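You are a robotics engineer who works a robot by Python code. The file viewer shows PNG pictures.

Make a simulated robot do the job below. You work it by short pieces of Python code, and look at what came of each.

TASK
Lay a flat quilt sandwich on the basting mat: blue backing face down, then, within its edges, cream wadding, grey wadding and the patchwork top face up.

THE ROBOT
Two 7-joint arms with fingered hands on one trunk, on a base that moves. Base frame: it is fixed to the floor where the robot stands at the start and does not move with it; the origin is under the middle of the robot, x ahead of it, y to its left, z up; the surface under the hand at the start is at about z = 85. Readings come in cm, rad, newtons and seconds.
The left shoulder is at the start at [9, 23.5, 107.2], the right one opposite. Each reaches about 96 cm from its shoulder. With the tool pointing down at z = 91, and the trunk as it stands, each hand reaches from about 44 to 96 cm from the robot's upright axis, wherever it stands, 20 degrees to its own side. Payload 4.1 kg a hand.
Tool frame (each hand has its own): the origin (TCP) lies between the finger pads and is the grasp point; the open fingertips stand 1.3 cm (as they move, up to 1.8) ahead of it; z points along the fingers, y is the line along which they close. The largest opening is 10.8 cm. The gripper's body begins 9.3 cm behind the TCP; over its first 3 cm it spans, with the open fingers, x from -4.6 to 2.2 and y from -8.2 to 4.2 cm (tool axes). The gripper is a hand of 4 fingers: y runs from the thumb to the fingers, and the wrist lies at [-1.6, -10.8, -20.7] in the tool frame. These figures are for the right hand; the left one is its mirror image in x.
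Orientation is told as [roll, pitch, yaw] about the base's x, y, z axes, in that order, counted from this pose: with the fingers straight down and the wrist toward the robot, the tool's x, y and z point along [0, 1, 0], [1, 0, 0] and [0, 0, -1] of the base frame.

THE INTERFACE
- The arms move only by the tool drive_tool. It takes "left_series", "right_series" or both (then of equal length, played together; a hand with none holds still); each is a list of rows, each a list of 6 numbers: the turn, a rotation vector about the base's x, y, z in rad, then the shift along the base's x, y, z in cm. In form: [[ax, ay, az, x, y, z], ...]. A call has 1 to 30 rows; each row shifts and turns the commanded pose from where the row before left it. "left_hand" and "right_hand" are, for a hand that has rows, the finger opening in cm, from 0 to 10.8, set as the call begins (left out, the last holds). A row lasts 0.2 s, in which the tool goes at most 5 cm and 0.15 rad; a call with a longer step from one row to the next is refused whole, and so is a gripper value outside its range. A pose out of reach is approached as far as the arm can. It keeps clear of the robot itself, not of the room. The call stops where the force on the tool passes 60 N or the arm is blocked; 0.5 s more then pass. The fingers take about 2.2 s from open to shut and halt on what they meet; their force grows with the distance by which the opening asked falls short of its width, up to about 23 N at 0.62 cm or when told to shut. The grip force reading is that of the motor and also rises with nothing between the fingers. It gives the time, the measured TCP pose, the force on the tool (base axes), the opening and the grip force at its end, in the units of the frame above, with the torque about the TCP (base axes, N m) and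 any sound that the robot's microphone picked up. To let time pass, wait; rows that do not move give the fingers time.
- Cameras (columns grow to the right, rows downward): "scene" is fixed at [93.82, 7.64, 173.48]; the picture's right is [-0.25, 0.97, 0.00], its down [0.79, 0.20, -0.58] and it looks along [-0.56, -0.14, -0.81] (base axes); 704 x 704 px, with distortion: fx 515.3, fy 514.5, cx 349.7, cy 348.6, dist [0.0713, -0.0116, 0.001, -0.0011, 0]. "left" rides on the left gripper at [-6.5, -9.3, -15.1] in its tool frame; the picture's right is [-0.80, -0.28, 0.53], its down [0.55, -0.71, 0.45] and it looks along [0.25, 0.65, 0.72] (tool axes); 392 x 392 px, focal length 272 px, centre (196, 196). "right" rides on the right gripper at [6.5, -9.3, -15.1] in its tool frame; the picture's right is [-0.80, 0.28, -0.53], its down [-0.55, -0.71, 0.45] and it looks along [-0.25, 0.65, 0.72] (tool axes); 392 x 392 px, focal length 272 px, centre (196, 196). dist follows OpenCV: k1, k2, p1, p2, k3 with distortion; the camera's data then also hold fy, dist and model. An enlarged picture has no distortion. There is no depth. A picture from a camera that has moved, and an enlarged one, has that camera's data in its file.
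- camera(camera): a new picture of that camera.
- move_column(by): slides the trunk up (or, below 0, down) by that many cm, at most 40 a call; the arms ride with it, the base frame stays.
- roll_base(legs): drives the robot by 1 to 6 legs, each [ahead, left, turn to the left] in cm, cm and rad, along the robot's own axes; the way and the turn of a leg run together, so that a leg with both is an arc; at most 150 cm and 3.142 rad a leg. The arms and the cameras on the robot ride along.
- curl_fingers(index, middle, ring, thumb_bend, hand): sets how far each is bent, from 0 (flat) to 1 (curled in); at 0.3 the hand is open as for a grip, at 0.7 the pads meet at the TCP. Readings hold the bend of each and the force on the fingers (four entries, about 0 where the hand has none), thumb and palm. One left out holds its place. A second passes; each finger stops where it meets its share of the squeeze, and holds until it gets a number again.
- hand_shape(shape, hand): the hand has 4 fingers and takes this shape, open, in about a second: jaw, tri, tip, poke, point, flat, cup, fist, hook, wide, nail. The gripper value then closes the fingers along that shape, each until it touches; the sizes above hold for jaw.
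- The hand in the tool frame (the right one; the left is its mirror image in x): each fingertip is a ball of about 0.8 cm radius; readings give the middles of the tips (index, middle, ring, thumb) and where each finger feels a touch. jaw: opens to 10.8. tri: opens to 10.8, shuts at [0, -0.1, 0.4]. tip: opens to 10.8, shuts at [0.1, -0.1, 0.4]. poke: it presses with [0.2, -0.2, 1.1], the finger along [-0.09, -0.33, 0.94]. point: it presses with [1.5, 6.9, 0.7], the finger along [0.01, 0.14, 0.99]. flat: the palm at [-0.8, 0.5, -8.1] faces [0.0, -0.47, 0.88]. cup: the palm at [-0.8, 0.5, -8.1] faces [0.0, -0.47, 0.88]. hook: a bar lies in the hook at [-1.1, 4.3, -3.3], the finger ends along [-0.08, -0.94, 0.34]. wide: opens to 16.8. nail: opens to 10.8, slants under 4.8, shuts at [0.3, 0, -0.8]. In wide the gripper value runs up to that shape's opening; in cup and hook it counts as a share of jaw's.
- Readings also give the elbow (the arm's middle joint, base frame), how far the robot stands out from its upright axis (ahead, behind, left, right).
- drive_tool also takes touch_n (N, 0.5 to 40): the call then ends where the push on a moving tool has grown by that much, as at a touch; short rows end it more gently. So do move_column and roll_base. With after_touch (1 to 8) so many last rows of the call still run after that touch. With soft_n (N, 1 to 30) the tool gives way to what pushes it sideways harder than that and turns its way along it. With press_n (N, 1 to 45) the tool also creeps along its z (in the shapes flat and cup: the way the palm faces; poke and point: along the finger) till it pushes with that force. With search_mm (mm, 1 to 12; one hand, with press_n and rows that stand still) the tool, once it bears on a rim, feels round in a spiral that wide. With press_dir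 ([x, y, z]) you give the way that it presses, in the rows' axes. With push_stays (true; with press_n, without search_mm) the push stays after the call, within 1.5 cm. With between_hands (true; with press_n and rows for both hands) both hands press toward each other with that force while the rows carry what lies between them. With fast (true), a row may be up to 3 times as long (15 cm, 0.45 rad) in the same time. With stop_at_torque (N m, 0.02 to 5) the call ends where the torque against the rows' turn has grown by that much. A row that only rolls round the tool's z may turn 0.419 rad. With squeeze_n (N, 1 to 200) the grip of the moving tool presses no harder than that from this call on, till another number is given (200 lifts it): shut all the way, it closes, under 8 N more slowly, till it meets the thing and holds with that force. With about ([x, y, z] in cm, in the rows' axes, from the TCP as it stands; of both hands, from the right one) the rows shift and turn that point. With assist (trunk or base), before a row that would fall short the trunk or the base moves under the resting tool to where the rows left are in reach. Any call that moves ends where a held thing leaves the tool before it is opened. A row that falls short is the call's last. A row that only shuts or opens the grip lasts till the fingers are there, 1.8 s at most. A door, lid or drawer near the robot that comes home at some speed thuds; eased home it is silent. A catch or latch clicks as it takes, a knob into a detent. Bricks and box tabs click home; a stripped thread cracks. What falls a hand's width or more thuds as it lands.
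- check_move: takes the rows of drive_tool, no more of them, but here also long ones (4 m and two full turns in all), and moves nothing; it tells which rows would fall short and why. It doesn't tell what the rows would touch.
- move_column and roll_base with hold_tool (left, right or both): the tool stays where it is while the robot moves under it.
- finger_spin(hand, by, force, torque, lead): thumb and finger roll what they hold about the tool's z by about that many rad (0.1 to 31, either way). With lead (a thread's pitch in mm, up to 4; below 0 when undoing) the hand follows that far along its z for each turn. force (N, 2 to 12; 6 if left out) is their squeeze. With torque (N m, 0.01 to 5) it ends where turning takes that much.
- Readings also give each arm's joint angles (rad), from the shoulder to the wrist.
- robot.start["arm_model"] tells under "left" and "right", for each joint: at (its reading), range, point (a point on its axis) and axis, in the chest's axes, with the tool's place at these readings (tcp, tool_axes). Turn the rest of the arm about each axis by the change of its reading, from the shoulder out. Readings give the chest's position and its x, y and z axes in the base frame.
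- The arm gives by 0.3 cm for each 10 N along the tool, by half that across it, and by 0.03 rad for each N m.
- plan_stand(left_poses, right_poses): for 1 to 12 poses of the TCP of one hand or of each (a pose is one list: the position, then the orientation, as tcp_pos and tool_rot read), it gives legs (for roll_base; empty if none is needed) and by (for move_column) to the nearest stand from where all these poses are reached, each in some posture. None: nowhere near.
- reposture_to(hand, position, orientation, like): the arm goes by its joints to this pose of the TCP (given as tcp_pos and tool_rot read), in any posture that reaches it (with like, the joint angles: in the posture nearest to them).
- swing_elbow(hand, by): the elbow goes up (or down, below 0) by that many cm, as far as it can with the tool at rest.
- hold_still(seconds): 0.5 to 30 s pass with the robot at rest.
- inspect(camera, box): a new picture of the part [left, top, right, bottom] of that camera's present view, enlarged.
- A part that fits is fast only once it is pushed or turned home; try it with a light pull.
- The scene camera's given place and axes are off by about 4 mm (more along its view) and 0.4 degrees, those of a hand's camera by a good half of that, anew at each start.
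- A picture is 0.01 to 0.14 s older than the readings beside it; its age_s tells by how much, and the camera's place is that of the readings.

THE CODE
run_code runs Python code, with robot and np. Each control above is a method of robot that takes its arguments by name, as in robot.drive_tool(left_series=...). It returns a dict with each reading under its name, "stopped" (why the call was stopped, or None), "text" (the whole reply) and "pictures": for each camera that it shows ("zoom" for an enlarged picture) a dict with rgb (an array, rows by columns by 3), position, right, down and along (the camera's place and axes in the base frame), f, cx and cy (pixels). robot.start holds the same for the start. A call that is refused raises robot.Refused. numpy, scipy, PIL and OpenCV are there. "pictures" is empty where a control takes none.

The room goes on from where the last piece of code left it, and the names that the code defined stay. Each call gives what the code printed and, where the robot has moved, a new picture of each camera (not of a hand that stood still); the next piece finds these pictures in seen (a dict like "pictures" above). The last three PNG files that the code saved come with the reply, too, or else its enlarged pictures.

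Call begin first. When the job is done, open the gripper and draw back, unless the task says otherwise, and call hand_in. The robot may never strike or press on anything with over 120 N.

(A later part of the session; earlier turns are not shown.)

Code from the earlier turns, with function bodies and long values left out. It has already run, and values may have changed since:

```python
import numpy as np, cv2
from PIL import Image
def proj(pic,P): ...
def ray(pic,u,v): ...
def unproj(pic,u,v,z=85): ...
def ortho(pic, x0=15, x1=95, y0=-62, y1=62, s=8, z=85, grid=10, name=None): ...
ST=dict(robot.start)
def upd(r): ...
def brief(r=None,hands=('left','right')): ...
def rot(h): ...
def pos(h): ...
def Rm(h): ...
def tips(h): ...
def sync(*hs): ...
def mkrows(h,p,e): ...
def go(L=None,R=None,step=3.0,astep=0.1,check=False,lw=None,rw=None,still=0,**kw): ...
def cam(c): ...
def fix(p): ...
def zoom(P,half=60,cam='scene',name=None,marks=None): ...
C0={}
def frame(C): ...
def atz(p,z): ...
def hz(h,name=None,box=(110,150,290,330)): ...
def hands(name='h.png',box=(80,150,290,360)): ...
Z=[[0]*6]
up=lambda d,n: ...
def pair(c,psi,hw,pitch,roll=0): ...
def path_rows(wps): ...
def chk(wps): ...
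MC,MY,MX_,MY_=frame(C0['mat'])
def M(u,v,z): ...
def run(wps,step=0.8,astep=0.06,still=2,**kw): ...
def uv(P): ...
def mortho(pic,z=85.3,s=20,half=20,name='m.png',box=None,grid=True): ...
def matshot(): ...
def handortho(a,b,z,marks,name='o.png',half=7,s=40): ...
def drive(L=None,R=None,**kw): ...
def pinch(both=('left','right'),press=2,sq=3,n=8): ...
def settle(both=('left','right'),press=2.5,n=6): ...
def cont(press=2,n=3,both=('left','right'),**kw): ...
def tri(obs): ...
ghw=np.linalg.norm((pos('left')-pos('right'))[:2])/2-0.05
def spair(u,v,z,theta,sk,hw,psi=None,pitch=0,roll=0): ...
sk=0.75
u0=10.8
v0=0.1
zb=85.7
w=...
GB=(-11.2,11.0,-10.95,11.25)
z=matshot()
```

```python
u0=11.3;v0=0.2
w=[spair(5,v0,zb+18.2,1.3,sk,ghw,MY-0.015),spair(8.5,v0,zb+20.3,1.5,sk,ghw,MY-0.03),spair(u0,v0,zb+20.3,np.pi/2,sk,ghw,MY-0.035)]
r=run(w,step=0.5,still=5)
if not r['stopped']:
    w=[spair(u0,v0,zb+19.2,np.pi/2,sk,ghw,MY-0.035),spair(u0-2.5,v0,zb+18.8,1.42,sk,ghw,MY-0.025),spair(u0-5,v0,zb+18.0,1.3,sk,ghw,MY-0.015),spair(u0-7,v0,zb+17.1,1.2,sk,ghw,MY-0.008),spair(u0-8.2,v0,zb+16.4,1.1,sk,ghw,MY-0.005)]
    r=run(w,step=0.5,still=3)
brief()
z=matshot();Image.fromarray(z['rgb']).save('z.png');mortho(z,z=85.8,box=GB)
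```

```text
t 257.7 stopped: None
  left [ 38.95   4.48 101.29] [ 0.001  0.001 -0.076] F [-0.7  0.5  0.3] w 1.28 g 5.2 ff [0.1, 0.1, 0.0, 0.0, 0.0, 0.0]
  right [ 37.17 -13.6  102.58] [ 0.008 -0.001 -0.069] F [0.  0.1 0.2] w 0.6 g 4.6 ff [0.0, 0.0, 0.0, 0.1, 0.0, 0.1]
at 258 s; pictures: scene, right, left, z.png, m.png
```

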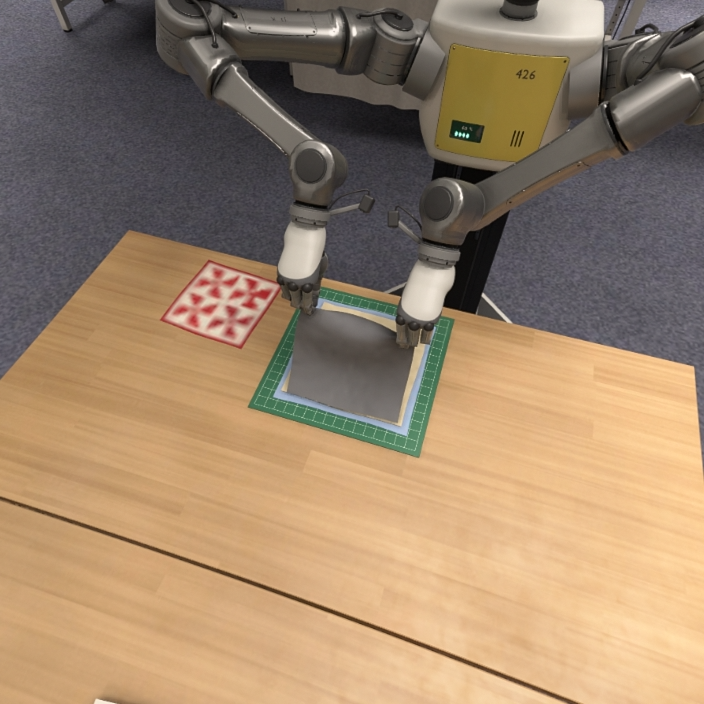

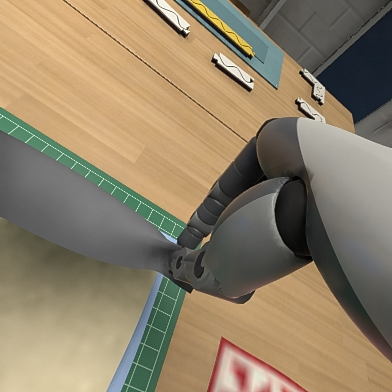

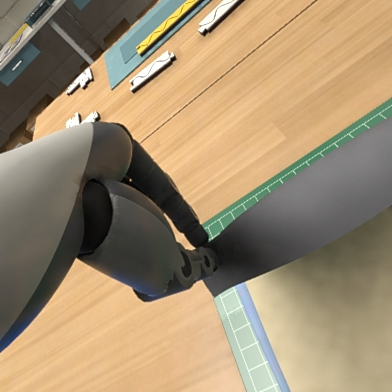

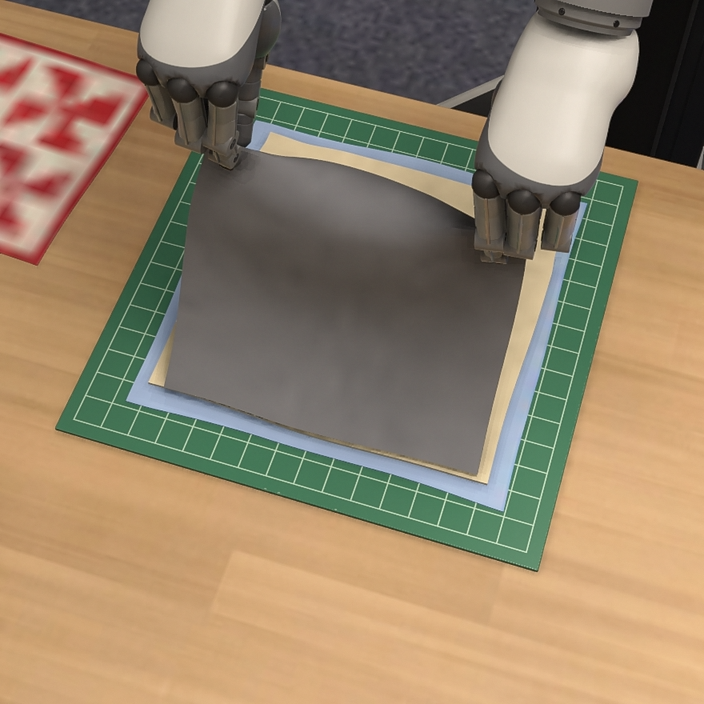

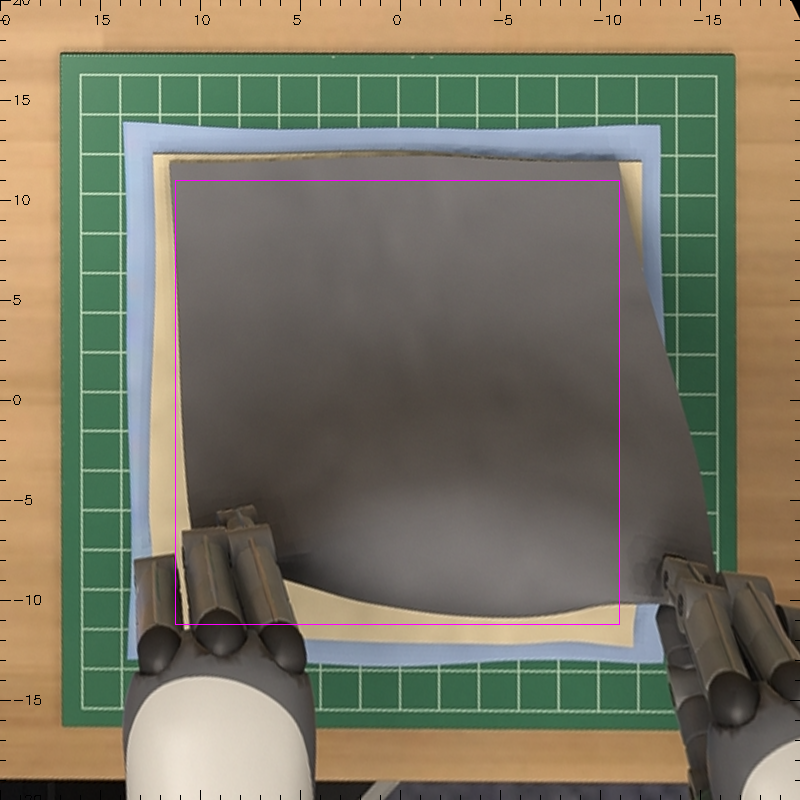

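```python
r=run([spair(2.4,v0,zb+16.4,1.08,sk,ghw,MY-0.015)],step=0.2,still=4);brief()
z=matshot();Image.fromarray(z['rgb']).save('z.png');mortho(z,z=85.8,box=GB)
```

```text
t 260.0 stopped: None
  left [ 38.48   4.44 101.27] [ 0.003  0.001 -0.084] F [-0.4  0.4  1. ] w 1.28 g 5.4 ff [0.1, 0.0, 0.0, 0.1, 0.0, 0.1]
  right [ 36.6  -13.62 102.68] [ 0.001  0.    -0.079] F [1.  0.1 0. ] w 0.55 g 4.9 ff [0.0, 0.0, 0.1, 0.1, 0.0, 0.0]
at 260 s; pictures: scene, right, left, z.png, m.png
```

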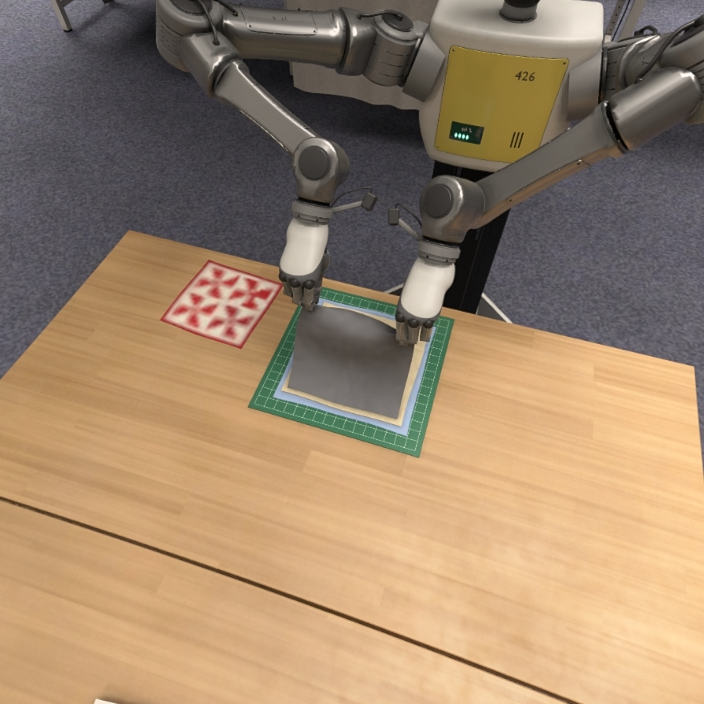

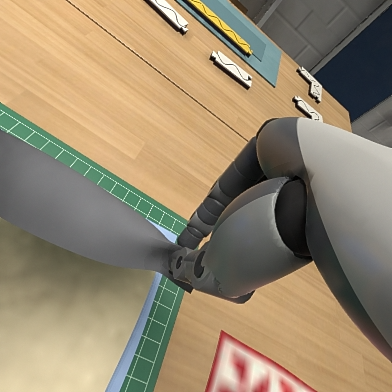

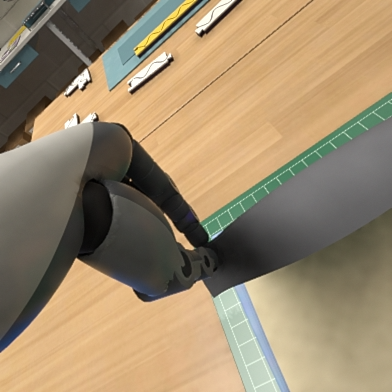

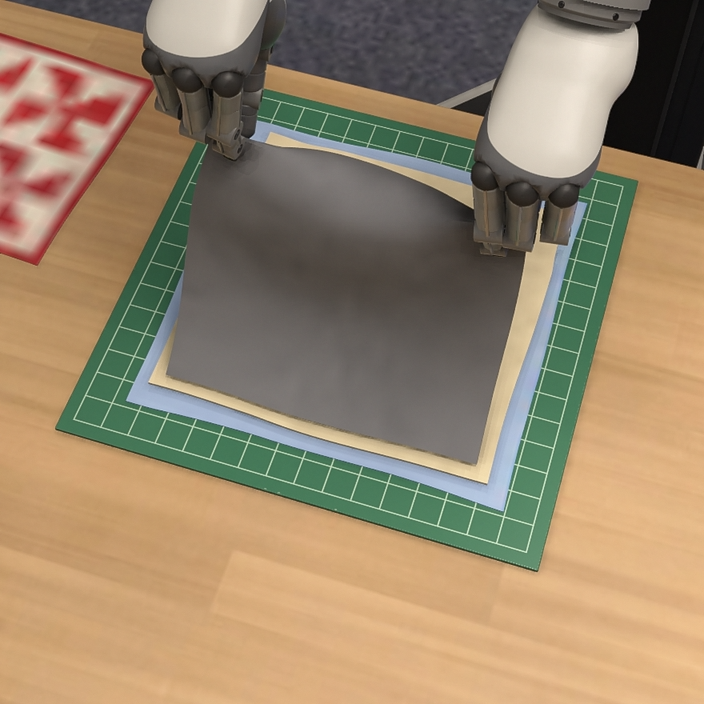

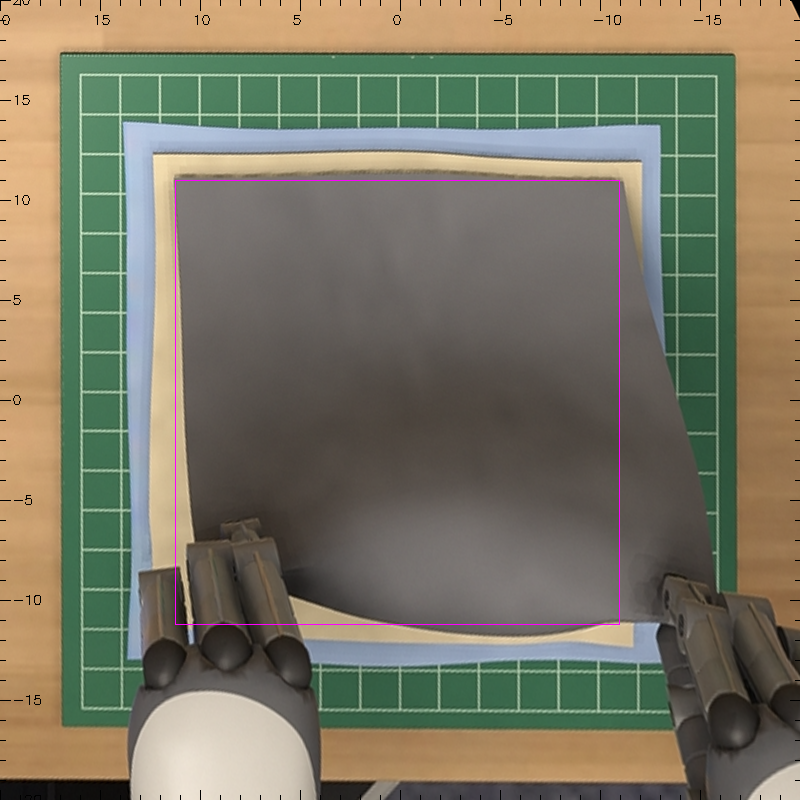

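```python
ue=11.1;ps=MY-0.012
w=[spair(ue-d,0.25,zb+h,th,sk,ghw,ps) for d,h,th in[(10.8,13.5,0.98),(13.1,10.3,0.85),(15.2,6.8,0.65),(16.3,4.8,0.45),(16.8,3.8,0.3)]]
r=run(w,step=0.45,still=3);brief()
z=matshot();Image.fromarray(z['rgb']).save('z.png');mortho(z,z=85.8,box=GB)
hands('h.png',box=(40,130,300,390))
```

```text
t 269.1 stopped: None
  left [30.73  5.07 89.2 ] [ 0.003  0.001 -0.084] F [ 0.4 -0.6  0. ] w 1.28 g 4.8 ff [0.0, 0.0, 0.1, 0.0, 0.1, 0.0]
  right [ 28.07 -13.1   89.65] [ 0.001  0.    -0.079] F [ 0.  -0.3 -0.2] w 0.55 g 4.9 ff [0.0, 0.0, 0.0, 0.0, 0.0, 0.0]
at 269 s; pictures: scene, right, left, z.png, m.png, h.png
```

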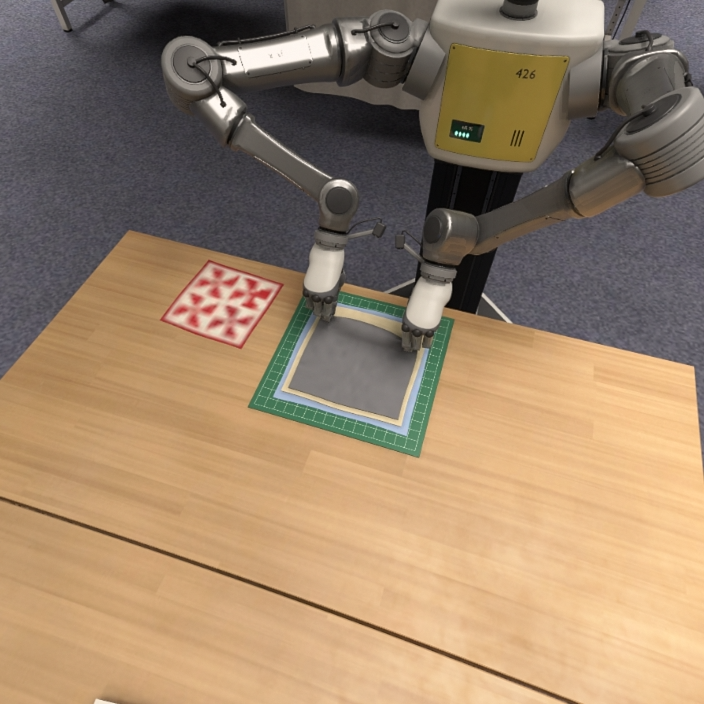

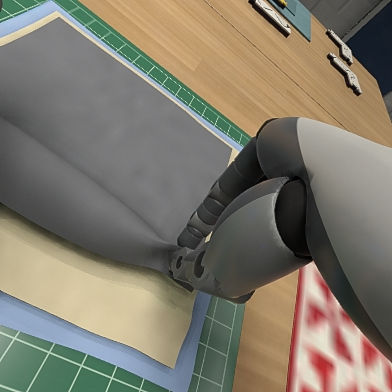

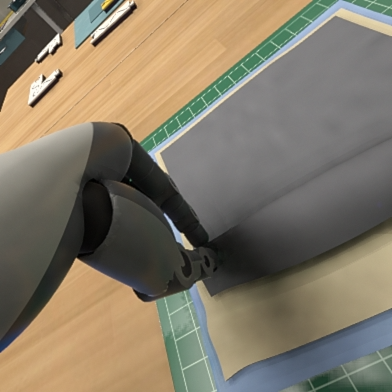

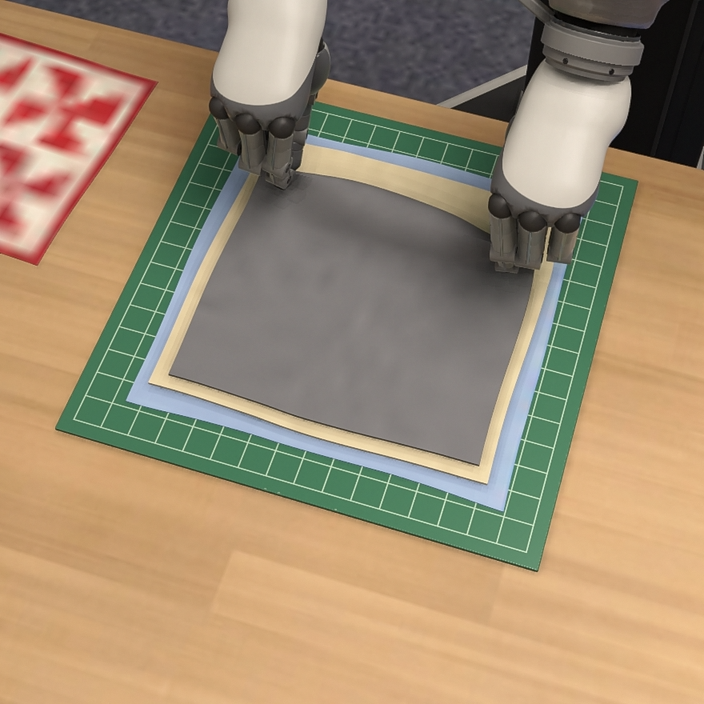

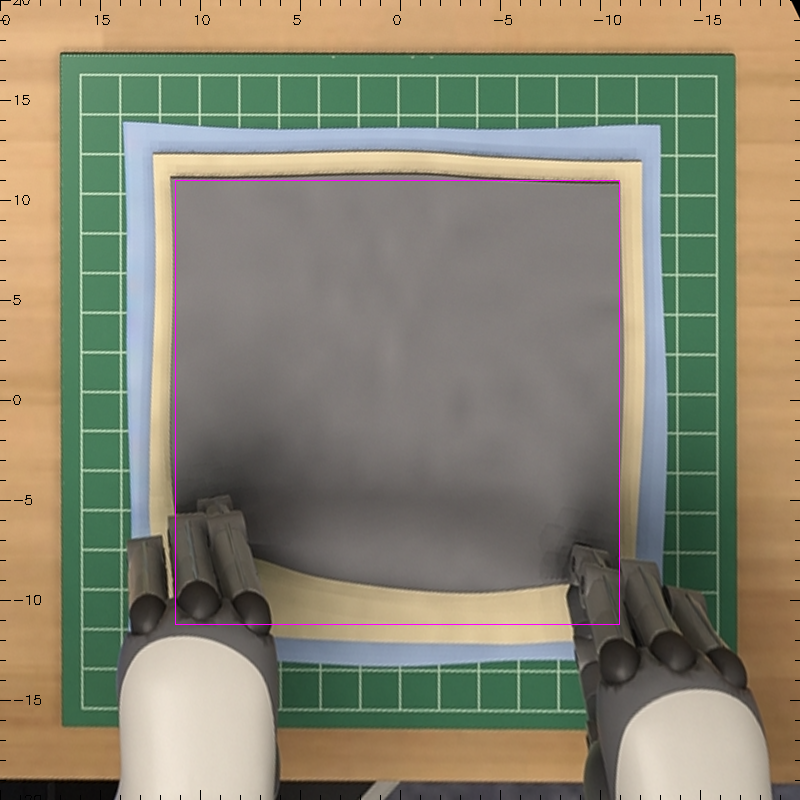

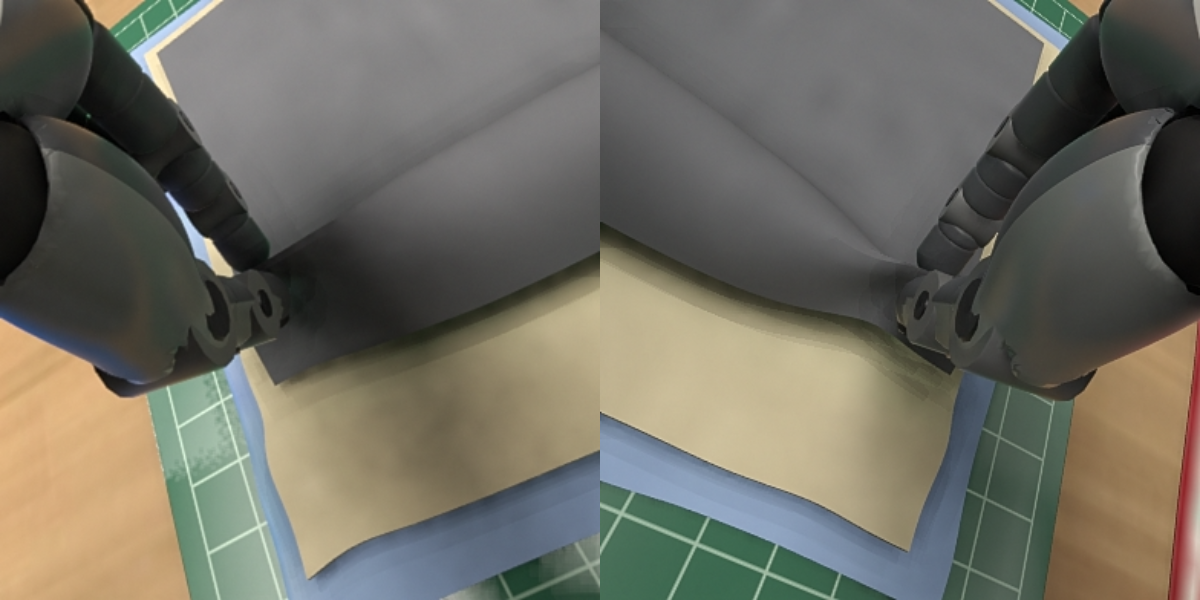

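```python
r=run([spair(ue-16.2,0.25,zb+5.1,0.3,sk,ghw,ps)],step=0.4,still=2)
if not r['stopped']:
    rows=Z*3+up(0.6,6)
    r=drive(rows,rows,left_hand=4,right_hand=4)
    r=run([pair(M(-7,0,100),MY,13,-0.3)],step=1.5,astep=0.08);brief()
z=matshot();Image.fromarray(z['rgb']).save('z.png');mortho(z,z=85.8,box=GB)
hands('h.png',box=(0,190,200,390))
```

```text
t 277.5 stopped: None
  left [28.81  8.7  99.82] [ 0.004 -0.302 -0.07 ] F [-0.5 -0.7  0.6] w 4.03 g 0.0 ff [0.2, 0.1, 0.1, 0.0, 0.0, 0.0]
  right [ 27.35 -17.24 100.11] [ 0.002 -0.298 -0.065] F [0.2 1.  0.1] w 3.96 g 0.0 ff [0.0, 0.2, 0.0, 0.1, 0.1, 0.0]
at 277 s; pictures: scene, right, left, z.png, m.png, h.png
```

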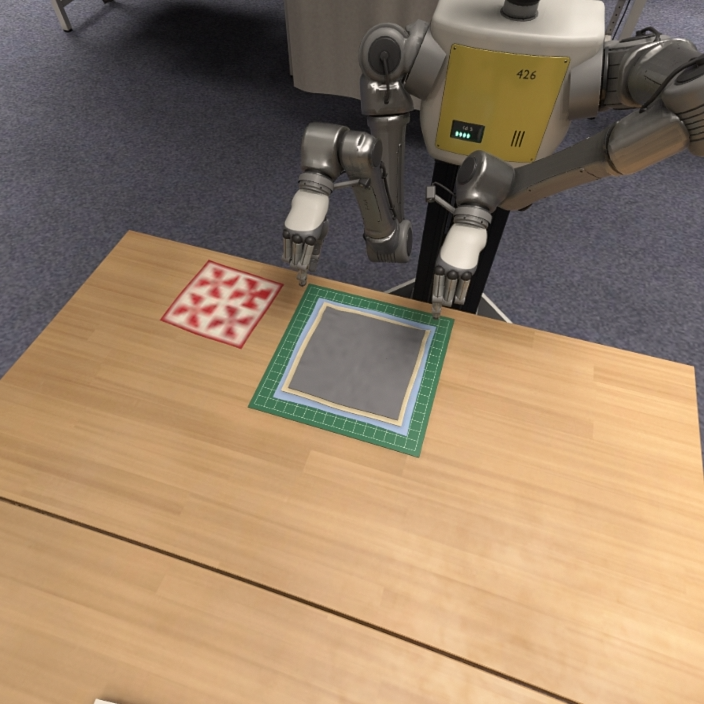

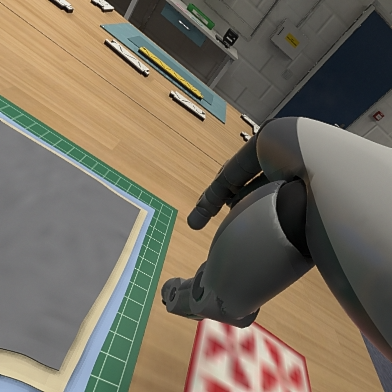

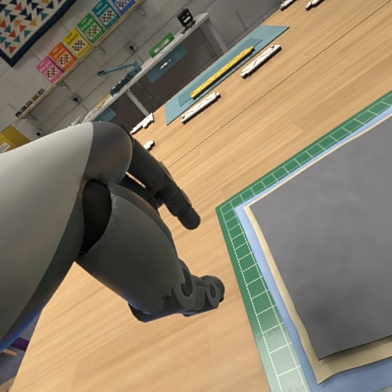

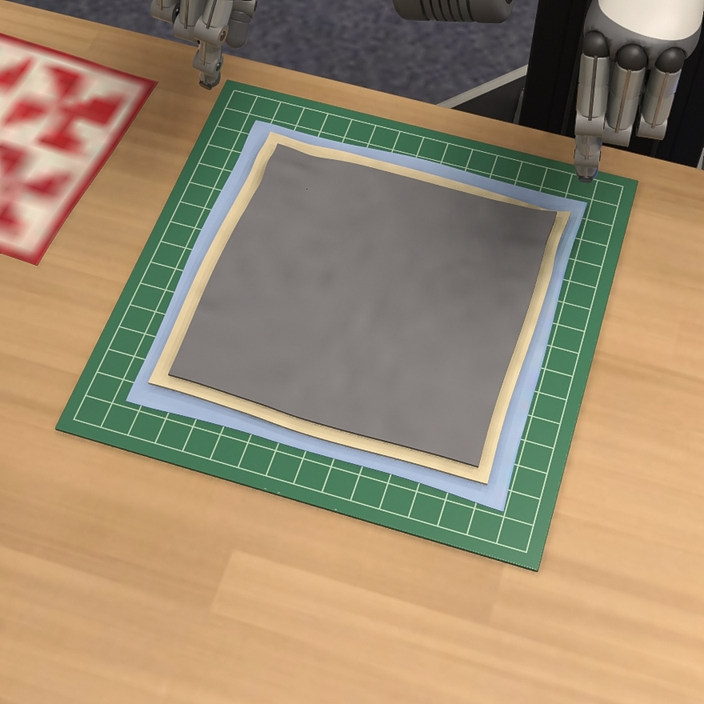

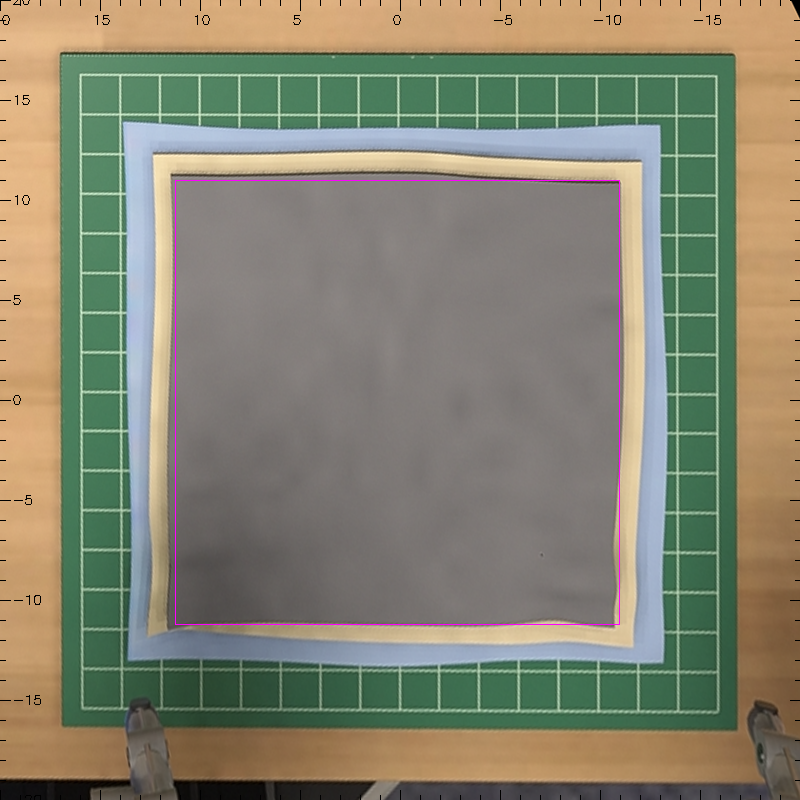

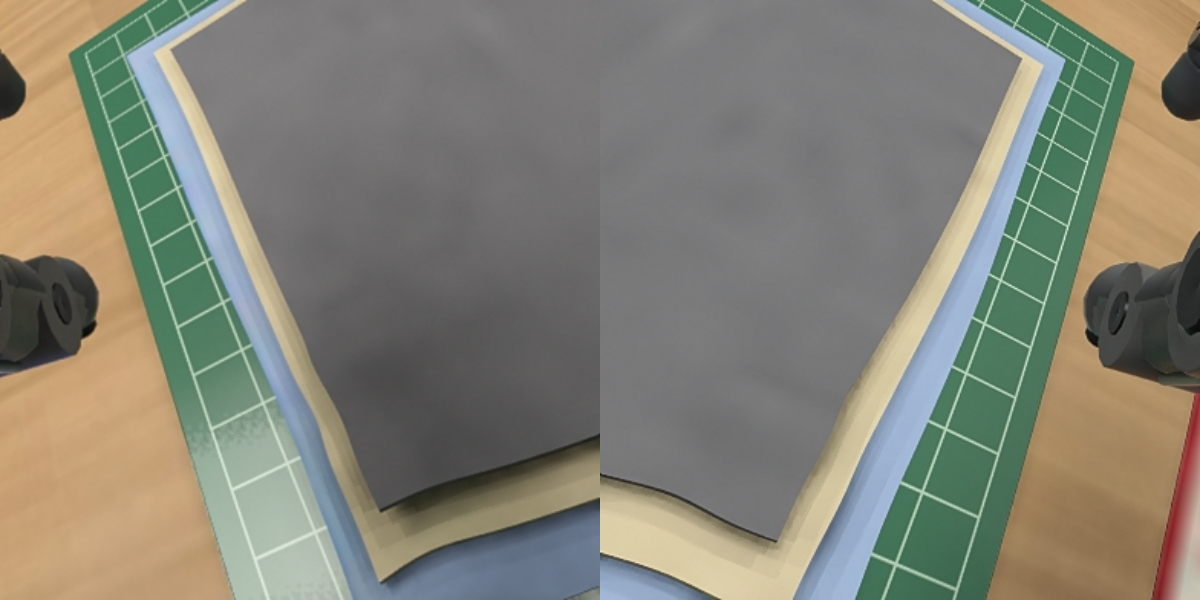

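```python
print(ST['left_elbow'],ST['left_joint angles'],ST['right_elbow'],ST['right_joint angles'],ST['chest position'])
a=hz('left',box=(0,190,200,390));b=hz('right',box=(0,190,200,390));k=704/600
for n,o in dict(gNL=[(z,555,211),(a,380*k,509*k)],cNL=[(z,570,212),(a,381*k,581*k)],gNR=[(z,275,144),(b,177*k,540*k)],gFL=[(z,479,464),(a,171*k,49*k)],gFR=[(z,169,374),(b,422*k,59*k)],cFL=[(z,488,482),(a,154*k,52*k)],cFR=[(z,149,382),(b,443*k,65*k)],bFL=[(z,504,510),(a,127*k,55*k)],bFR=[(z,127,401),(b,465*k,60*k)],mFL=[(z,538,569),(a,69*k,55*k)],mFR=[(z,56,428),(b,534*k,62*k)]).items():
    X,e=tri(o);print(n,uv(X).round(2),X[2].round(2),e)
```

```text
[20.56, 36.28, 138.37] [1.972, 0.538, -2.101, 2.395, 0.572, -1.442, 2.525] [0.25, -5.82, 87.08] [0.414, -0.166, 0.169, 2.519, -0.187, -1.92, -0.175] [-23.7, 11.47, 120.87]
gNL [-17.69  10.85] 77.88 [0.18, 0.18]
cNL [-19.36  12.24] 76.24 [0.1, 0.1]
gNR [-16.34 -15.91] 81.2 [3.48, 3.48]
gFL [8.71 9.04] 81.33 [2.16, 2.16]
gFR [ 10.65 -16.51] 92.84 [7.86, 7.86]
cFL [ 9.79 10.2 ] 81.02 [1.95, 1.95]
cFR [ 11.12 -17.88] 93.08 [8.4, 8.4]
bFL [11.5  12.14] 80.82 [1.61, 1.61]
bFR [ 12.55 -19.02] 93.71 [9.06, 9.06]
mFL [15.33 16.34] 81.5 [0.67, 0.67]
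mFR [ 14.66 -22.92] 95.73 [10.72, 10.72]
at 277 s; pictures: 249_zoom.png, 250_zoom.png
```

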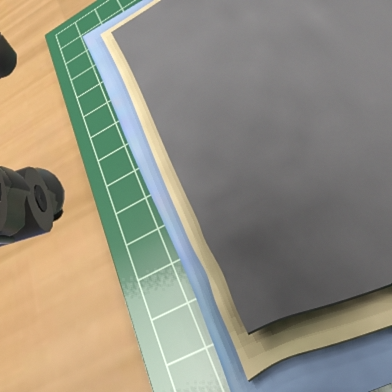

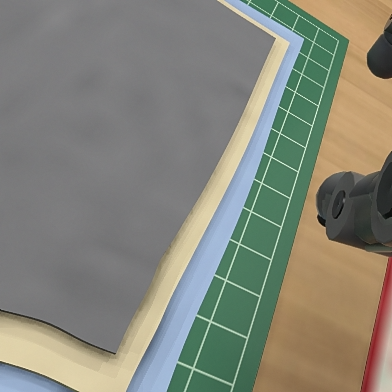

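```python
k=392/600
for n,o in dict(gNL=[(z,555,211),(a,380*k,509*k)],cNL=[(z,570,212),(a,381*k,581*k)],gNR=[(z,275,144),(b,177*k,540*k)],gFL=[(z,479,464),(a,171*k,49*k)],gFR=[(z,169,374),(b,422*k,59*k)],cFL=[(z,488,482),(a,154*k,52*k)],cFR=[(z,149,382),(b,443*k,65*k)],bFL=[(z,504,510),(a,127*k,55*k)],bFR=[(z,127,401),(b,465*k,60*k)],mFL=[(z,538,569),(a,69*k,55*k)],mFR=[(z,56,428),(b,534*k,62*k)]).items():
    X,e=tri(o);print(n,uv(X).round(2),X[2].round(2),e)
r=upd(robot.roll_base(legs=[[-8,0,0]]));sync()
r=upd(robot.swing_elbow(hand='right',by=25));print(r['stopped'],ST['right_elbow'],ST['right_joint angles']);brief();print(r['text'][-400:])
```

```text
gNL [-10.7   11.49] 86.74 [0.07, 0.07]
cNL [-11.8   12.51] 85.67 [0.09, 0.09]
gNR [-10.88 -10.61] 86.25 [0.09, 0.09]
gFL [11.19 11.33] 86.03 [0.18, 0.18]
gFR [ 11.05 -10.84] 86.17 [0.03, 0.03]
cFL [12.14 12.22] 85.7 [0.17, 0.17]
cFR [ 11.92 -12.  ] 85.86 [0.01, 0.01]
bFL [13.63 13.7 ] 85.34 [0.19, 0.19]
bFR [ 13.62 -13.  ] 85.52 [0.04, 0.04]
mFL [16.9  16.86] 85.13 [0.14, 0.14]
mFR [ 17.03 -16.83] 85.41 [0.03, 0.03]
None [-7.96, -5.67, 87.01] [0.414, -0.166, 0.169, 2.519, -0.187, -1.92, -0.175]
t 279.7 stopped: None
  left [20.56  8.73 99.88] [ 0.006 -0.303 -0.067] F [ 0.1  0.2 -0.3] w 4.03 g 0.1 ff [0.0, 0.0, 0.1, 0.0, 0.0, 0.0]
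  right [ 19.46 -17.16 100.02] [ 0.002 -0.298 -0.065] F [-0.2 -0.1 -0.8] w 3.96 g 0.0 ff [0.0, 0.1, 0.1, 0.1, 0.1, 0.1]
.175]
right_elbow: [-7.96, -5.67, 87.01]
right hand out of reach, approached as far as the arm can: row 1
trunk travel left (down, up): [-71.5, 22.5]
robot x, y, heading: [-32.19, 11.73, -0.013]
stands out: [57.1, 28.9, 33.4, 33.5]
chest position: [-31.81, 11.66, 120.83]
chest axes: [[0.9999, -0.0119, -0.0037], [0.0119, 0.9999, 0.0003], [0.0037, -0.0004, 1.0]]
stops so far: 2, the hardest at 102 N
at 280 s; pictures: scene, right, left
```

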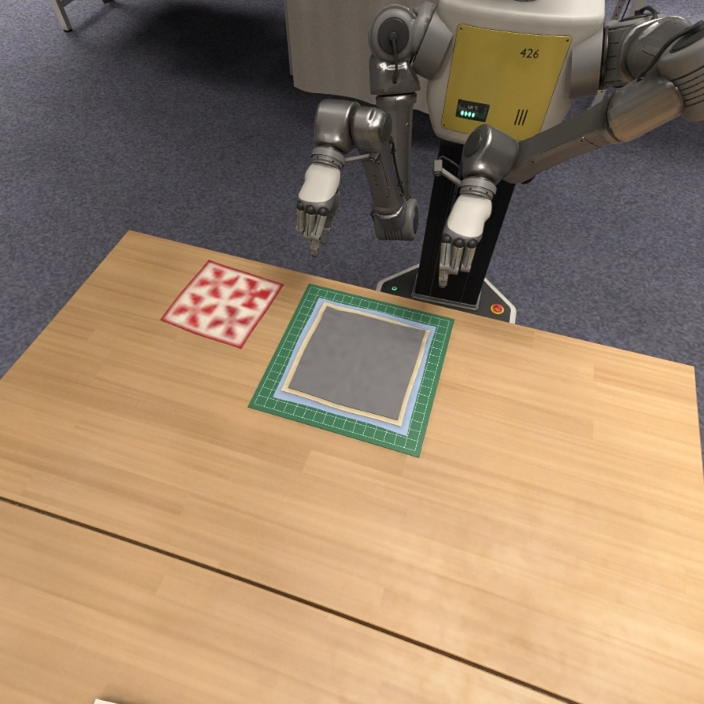

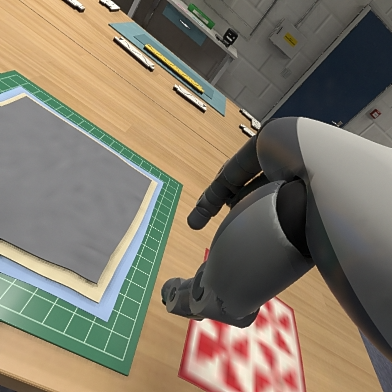

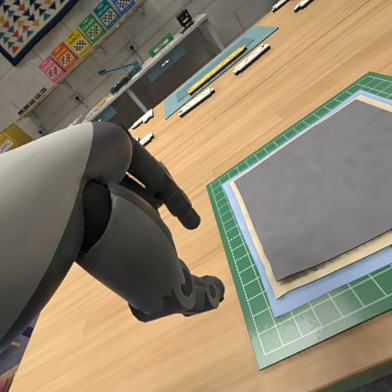

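```python
r=upd(robot.move_column(by=6));sync()
try:
    r=upd(robot.reposture_to(hand='right',position=[28,-20,108],orientation=[0,-0.2,0],like=[1.0,0.9,-1.0,1.9,0.6,-1.3,1.1]));sync()
    print(r['stopped'],ST['right_elbow'],ST['right_joint angles']);brief()
except robot.Refused as e: print('refused',e)
```

```text
None [-8.8, -46.75, 120.64] [0.653, 1.304, -0.719, 2.335, 0.616, -1.251, 1.203]
t 284.9 stopped: None
  left [ 20.67   8.58 105.86] [ 0.004 -0.303 -0.07 ] F [-0.7  0.7  0.2] w 4.03 g 0.0 ff [0.1, 0.0, 0.0, 0.1, 0.0, 0.0]
  right [ 27.95 -20.05 108.01] [-0.002 -0.2    0.002] F [ 0.3  1.2 -0.3] w 3.96 g 0.0 ff [0.0, 0.0, 0.1, 0.0, 0.1, 0.1]
at 285 s; pictures: scene, right, left
```

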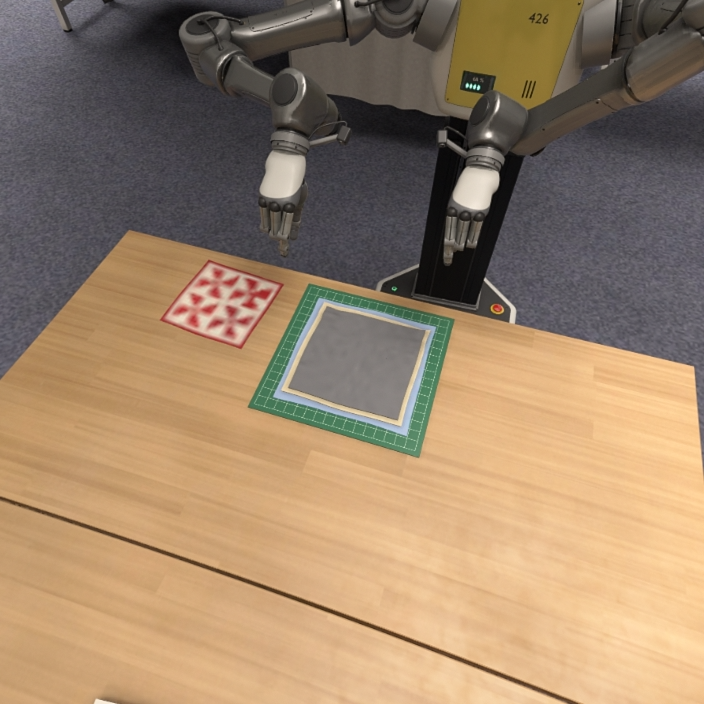

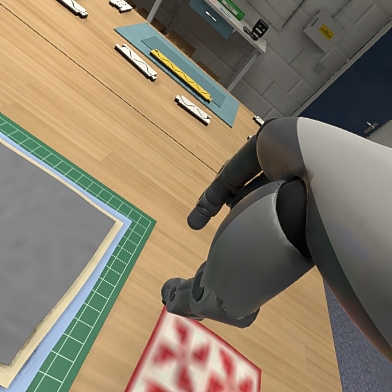

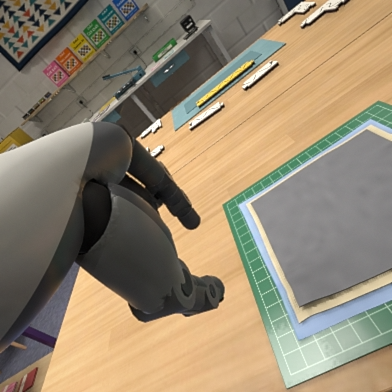

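```python
w=[dict(L=([24,12,100],[0,-0.6,-0.06])),dict(L=([21,12.5,93],[0,-1.0,-0.06]))]
print(chk(w))
r=run(w,step=1.2,astep=0.06);brief();print(ST['left_elbow'])
a=zoom(M(-10,8,86),half=55,cam='left');Image.fromarray(cv2.resize(a['rgb'],(800,800),interpolation=cv2.INTER_CUBIC)).save('h.png');print(a['position'])
```

```text
every row is in reach
left fingertips at the last pose, as now bent (base frame): [[22.8, 12.5, 95.1], [16.5, 13.9, 95.4], [15.7, 15.7, 95.6], [19.7, 12.9, 90.4]]
right fingertips at the last pose, as now bent (base frame): [[30.8, -20.0, 108.2], [26.6, -21.0, 112.9], [26.0, -22.7, 113.7], [25.3, -20.2, 107.1]]
t 288.4 stopped: None
  left [20.77 12.38 92.93] [-0.005 -0.995 -0.051] F [0.2 0.1 1.2] w 4.03 g 0.1 ff [0.0, 0.1, 0.0, 0.0, 0.0, 0.0]
  right [ 27.95 -20.06 107.99] [-0.002 -0.2    0.002] F [0.3 0.5 0.2] w 3.96 g 0.0 ff [0.0, 0.0, 0.1, 0.0, 0.0, 0.0]
[9.6, 43.35, 109.3]
[ 2.84  7.   93.43]
at 288 s; pictures: scene, left, h.png
```

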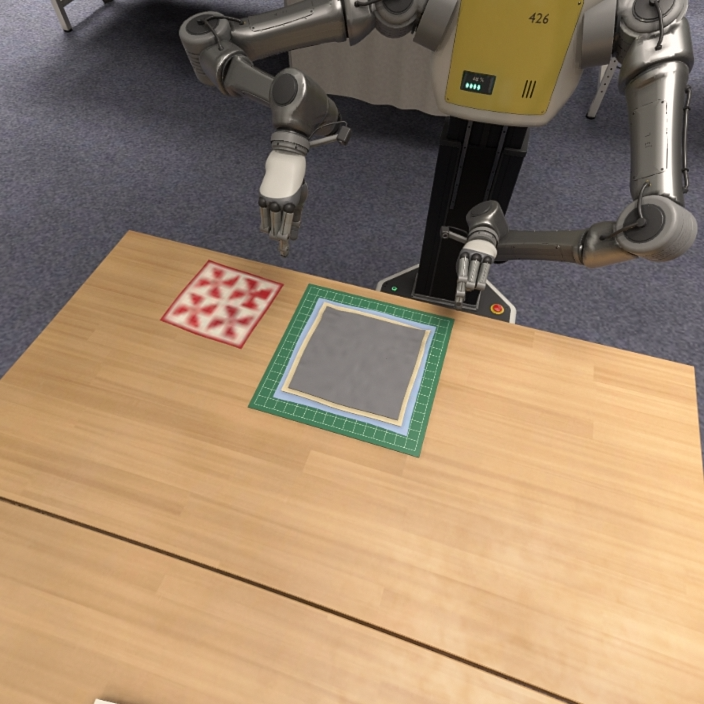

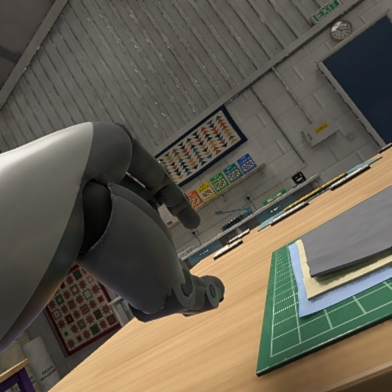

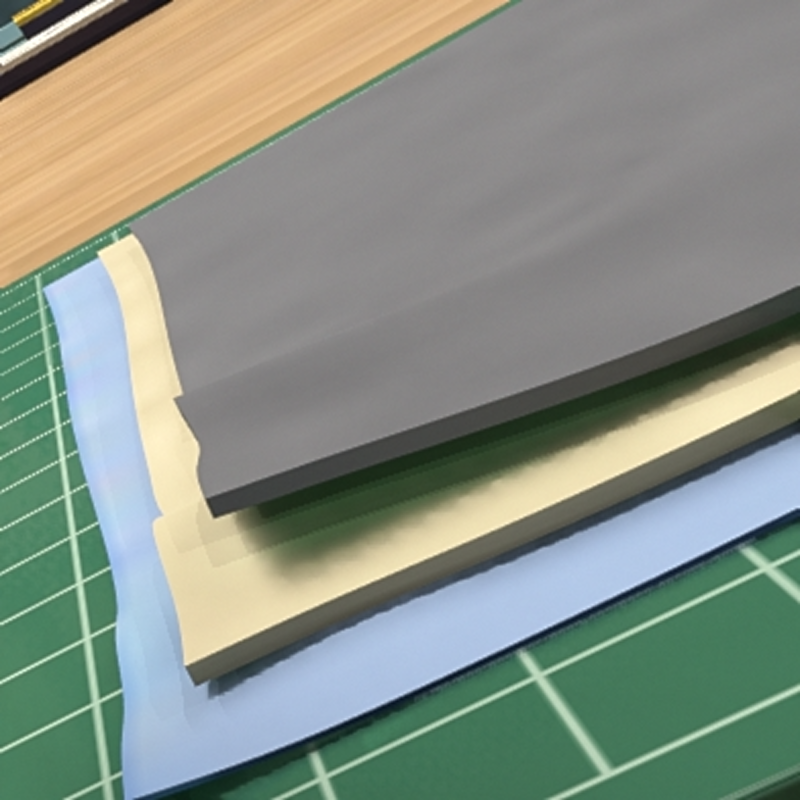

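```python
r=run([dict(L=([24,10,101],[0,-0.6,-0.06])),dict(L=([32,4,108],[0,-0.2,0]))],step=1.5,astep=0.08);brief();print(ST['left_elbow'],ST['right_elbow'])
r=upd(robot.roll_base(legs=[[-1,-32,0]]));sync();brief();print(ST['robot x, y, heading'])
c,tyaw,ex,ey=frame(C0['top'])
nm=(C0['top'][0]+C0['top'][1])/2
thw=8.1;tro=-0.13
w=[pair(atz(nm+3.1*ex,95),tyaw,thw,0,tro),pair(atz(nm+3.1*ex,87.8),tyaw,thw,0,tro)]
print(chk(w+[pair(atz(nm+12*ex,106),tyaw,thw,0,tro),pair(M(11,0,106),MY,thw,0,tro),pair(M(3,0,99),MY,thw,0,tro),pair(M(-6,0,90),MY,thw,0,tro)]))
r=run(w[:1],step=1.5,left_hand=3,right_hand=3);print(ST['left_elbow'],ST['right_elbow'])
if not r['stopped']: run(w[1:],step=1.2,still=3)
brief();print(ST['left_elbow'],ST['right_elbow'])
a,b=hands('h.png',box=(40,130,300,390))
handortho(a,b,85.1,C0['top'])
```

```text
t 292.7 stopped: None
  left [ 31.83   4.32 107.83] [ 0.002 -0.199 -0.003] F [ 0.4 -0.2  0.6] w 4.03 g 0.1 ff [0.1, 0.0, 0.0, 0.1, 0.0, 0.0]
  right [ 27.95 -20.04 108.01] [-0.002 -0.2    0.002] F [-0.1  0.3  0.6] w 3.96 g 0.0 ff [0.1, 0.0, 0.0, 0.0, 0.0, 0.0]
[14.77, 39.95, 121.76] [-8.88, -47.35, 121.04]
t 295.6 stopped: None
  left [ 30.26 -28.62 107.79] [ 0.004 -0.199 -0.009] F [0.  0.5 1. ] w 4.03 g 0.1 ff [0.0, 0.0, 0.1, 0.0, 0.1, 0.0]
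  right [ 26.18 -52.76 108.  ] [-0.001 -0.199 -0.006] F [-0.3  0.1  0.2] w 3.96 g 0.1 ff [0.0, 0.0, 0.0, 0.1, 0.1, 0.0]
[-33.42, -20.25, -0.023]
every row is in reach
left fingertips at the last pose, as now bent (base frame): [[32.3, 3.5, 89.6], [29.2, 5.4, 94.9], [29.0, 7.2, 95.6], [26.7, 4.0, 89.7]]
right fingertips at the last pose, as now bent (base frame): [[31.3, -12.8, 89.6], [28.0, -14.3, 94.9], [27.5, -16.0, 95.6], [25.7, -12.6, 89.7]]
[9.87, 11.51, 113.04] [-10.1, -75.69, 110.43]
t 301.2 stopped: None
  left [ 21.29 -28.35  87.82] [-0.13   0.003 -0.143] F [0.2 0.8 0.9] w 2.93 g 0.0 ff [0.0, 0.0, 0.0, 0.0, 0.1, 0.0]
  right [ 18.91 -44.55  87.74] [ 0.129  0.003 -0.146] F [ 0.6 -0.1 -0.6] w 3.11 g 0.1 ff [0.0, 0.0, 0.0, 0.0, 0.1, 0.0]
[8.12, 11.53, 109.07] [-12.99, -74.32, 106.69]
at 301 s; pictures: scene, right, left, h.png, o.png
```

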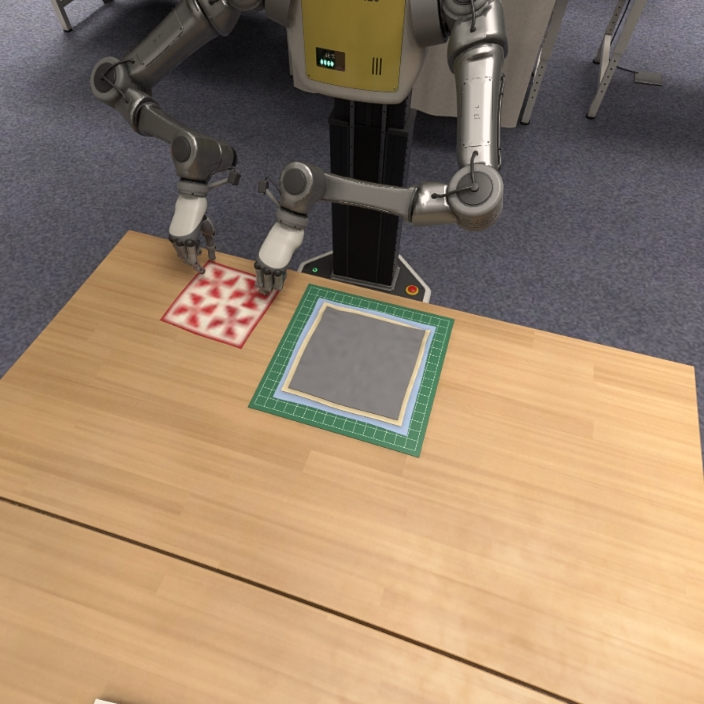

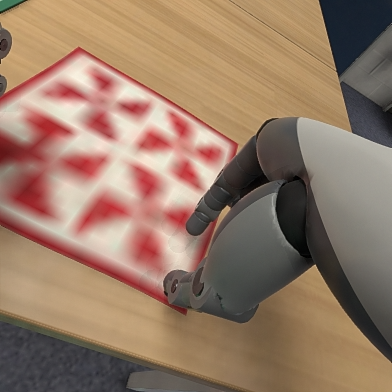

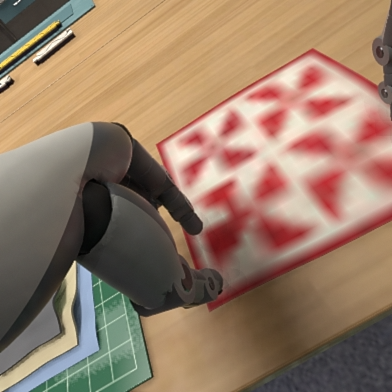

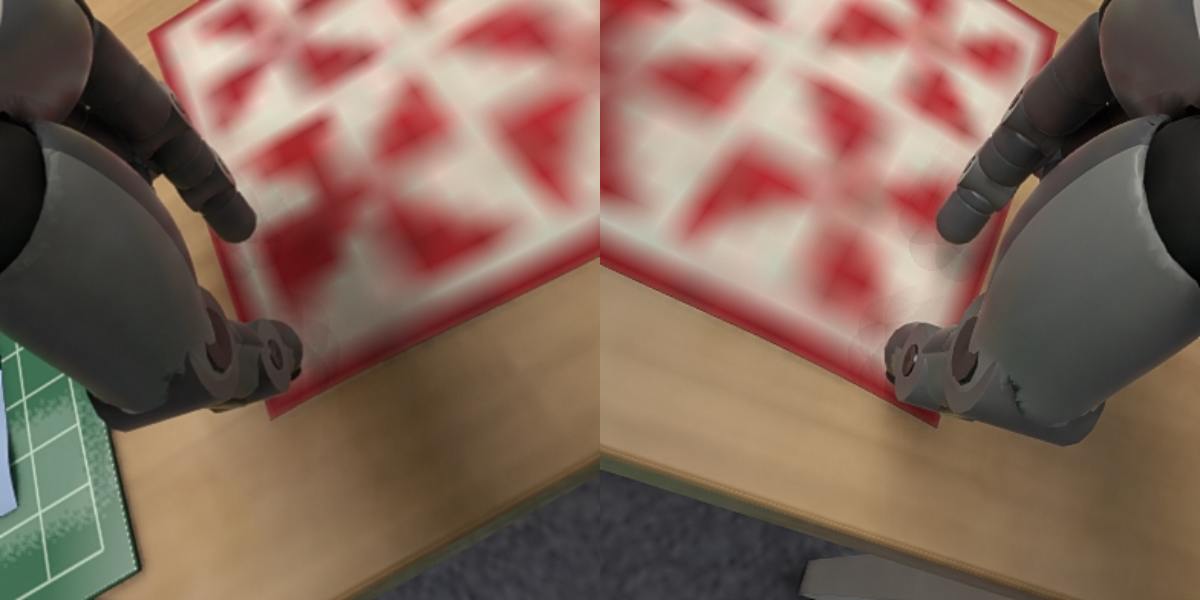

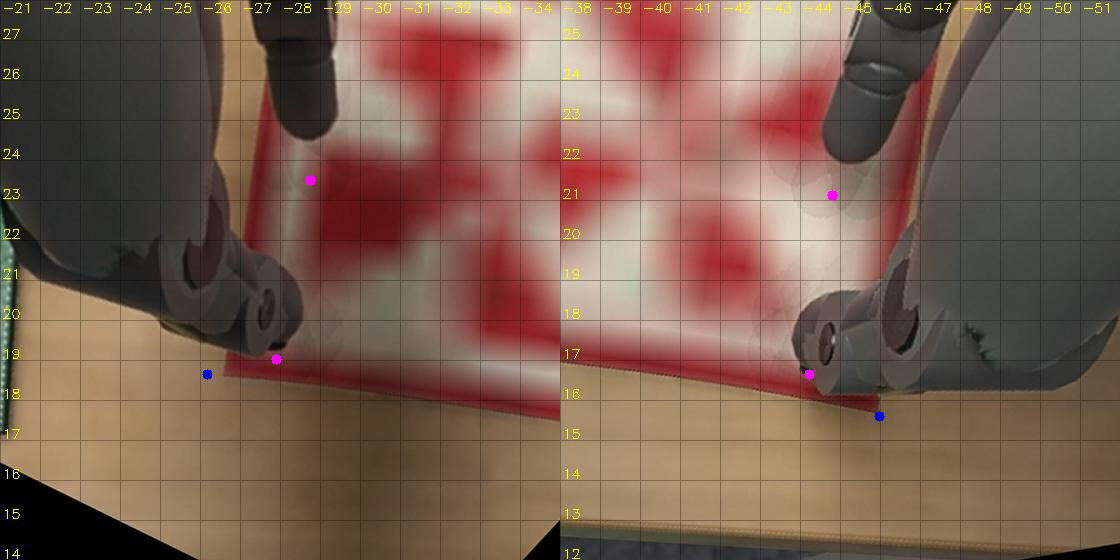

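```python
run([pair(atz(nm+3.25*ex-0.2*ey,86.7),tyaw,thw,0,tro)],step=0.3,still=2);brief()
r=settle(press=2.0)
if not r['stopped']:
    pinch(press=2.0,sq=3)
hands('h1.png')
```

```text
t 302.5 stopped: None
  left [ 21.51 -28.61  86.69] [-0.13   0.003 -0.143] F [ 0.5 -0.2 -0.2] w 2.93 g 0.0 ff [0.0, 0.1, 0.1, 0.1, 0.1, 0.0]
  right [ 19.18 -44.95  86.76] [ 0.129  0.003 -0.148] F [0.7 0.1 0.4] w 3.11 g 0.0 ff [0.0, 0.0, 0.0, 0.0, 0.1, 0.0]
[0.32, 0.22] [np.float64(86.36), np.float64(86.5)]
[1.86, 0.72] [np.float64(86.31), np.float64(86.25)]
[2.47, 2.29] [np.float64(86.31), np.float64(86.26)]
[(0.03, 3.2, np.float64(86.33), 3.9), (1.5, 3.1, np.float64(86.23), 3.0)]
t 307.8 stopped: None
  left [ 21.48 -28.76  86.33] [-0.126  0.005 -0.145] F [-0.5 -0.3  3.9] w 0.03 g 3.2 ff [0.0, 0.0, 0.1, 0.0, 0.1, 0.0]
  right [ 19.17 -44.7   86.23] [ 0.131  0.001 -0.148] F [ 1.5 -0.3  3. ] w 1.5 g 3.1 ff [0.0, 0.1, 0.0, 0.0, 0.0, 0.0]
[[[-0.19, 0.72, 0.53], [0.89, -0.38, -5.05], [2.68, -0.66, -6.0], [-0.06, -0.87, 0.43]], [[0.07, 1.44, 0.41], [-0.92, -0.43, -5.63], [-2.65, -0.65, -6.6], [0.05, -1.31, 0.22]]]
at 308 s; pictures: scene, right, left, h1.png
```

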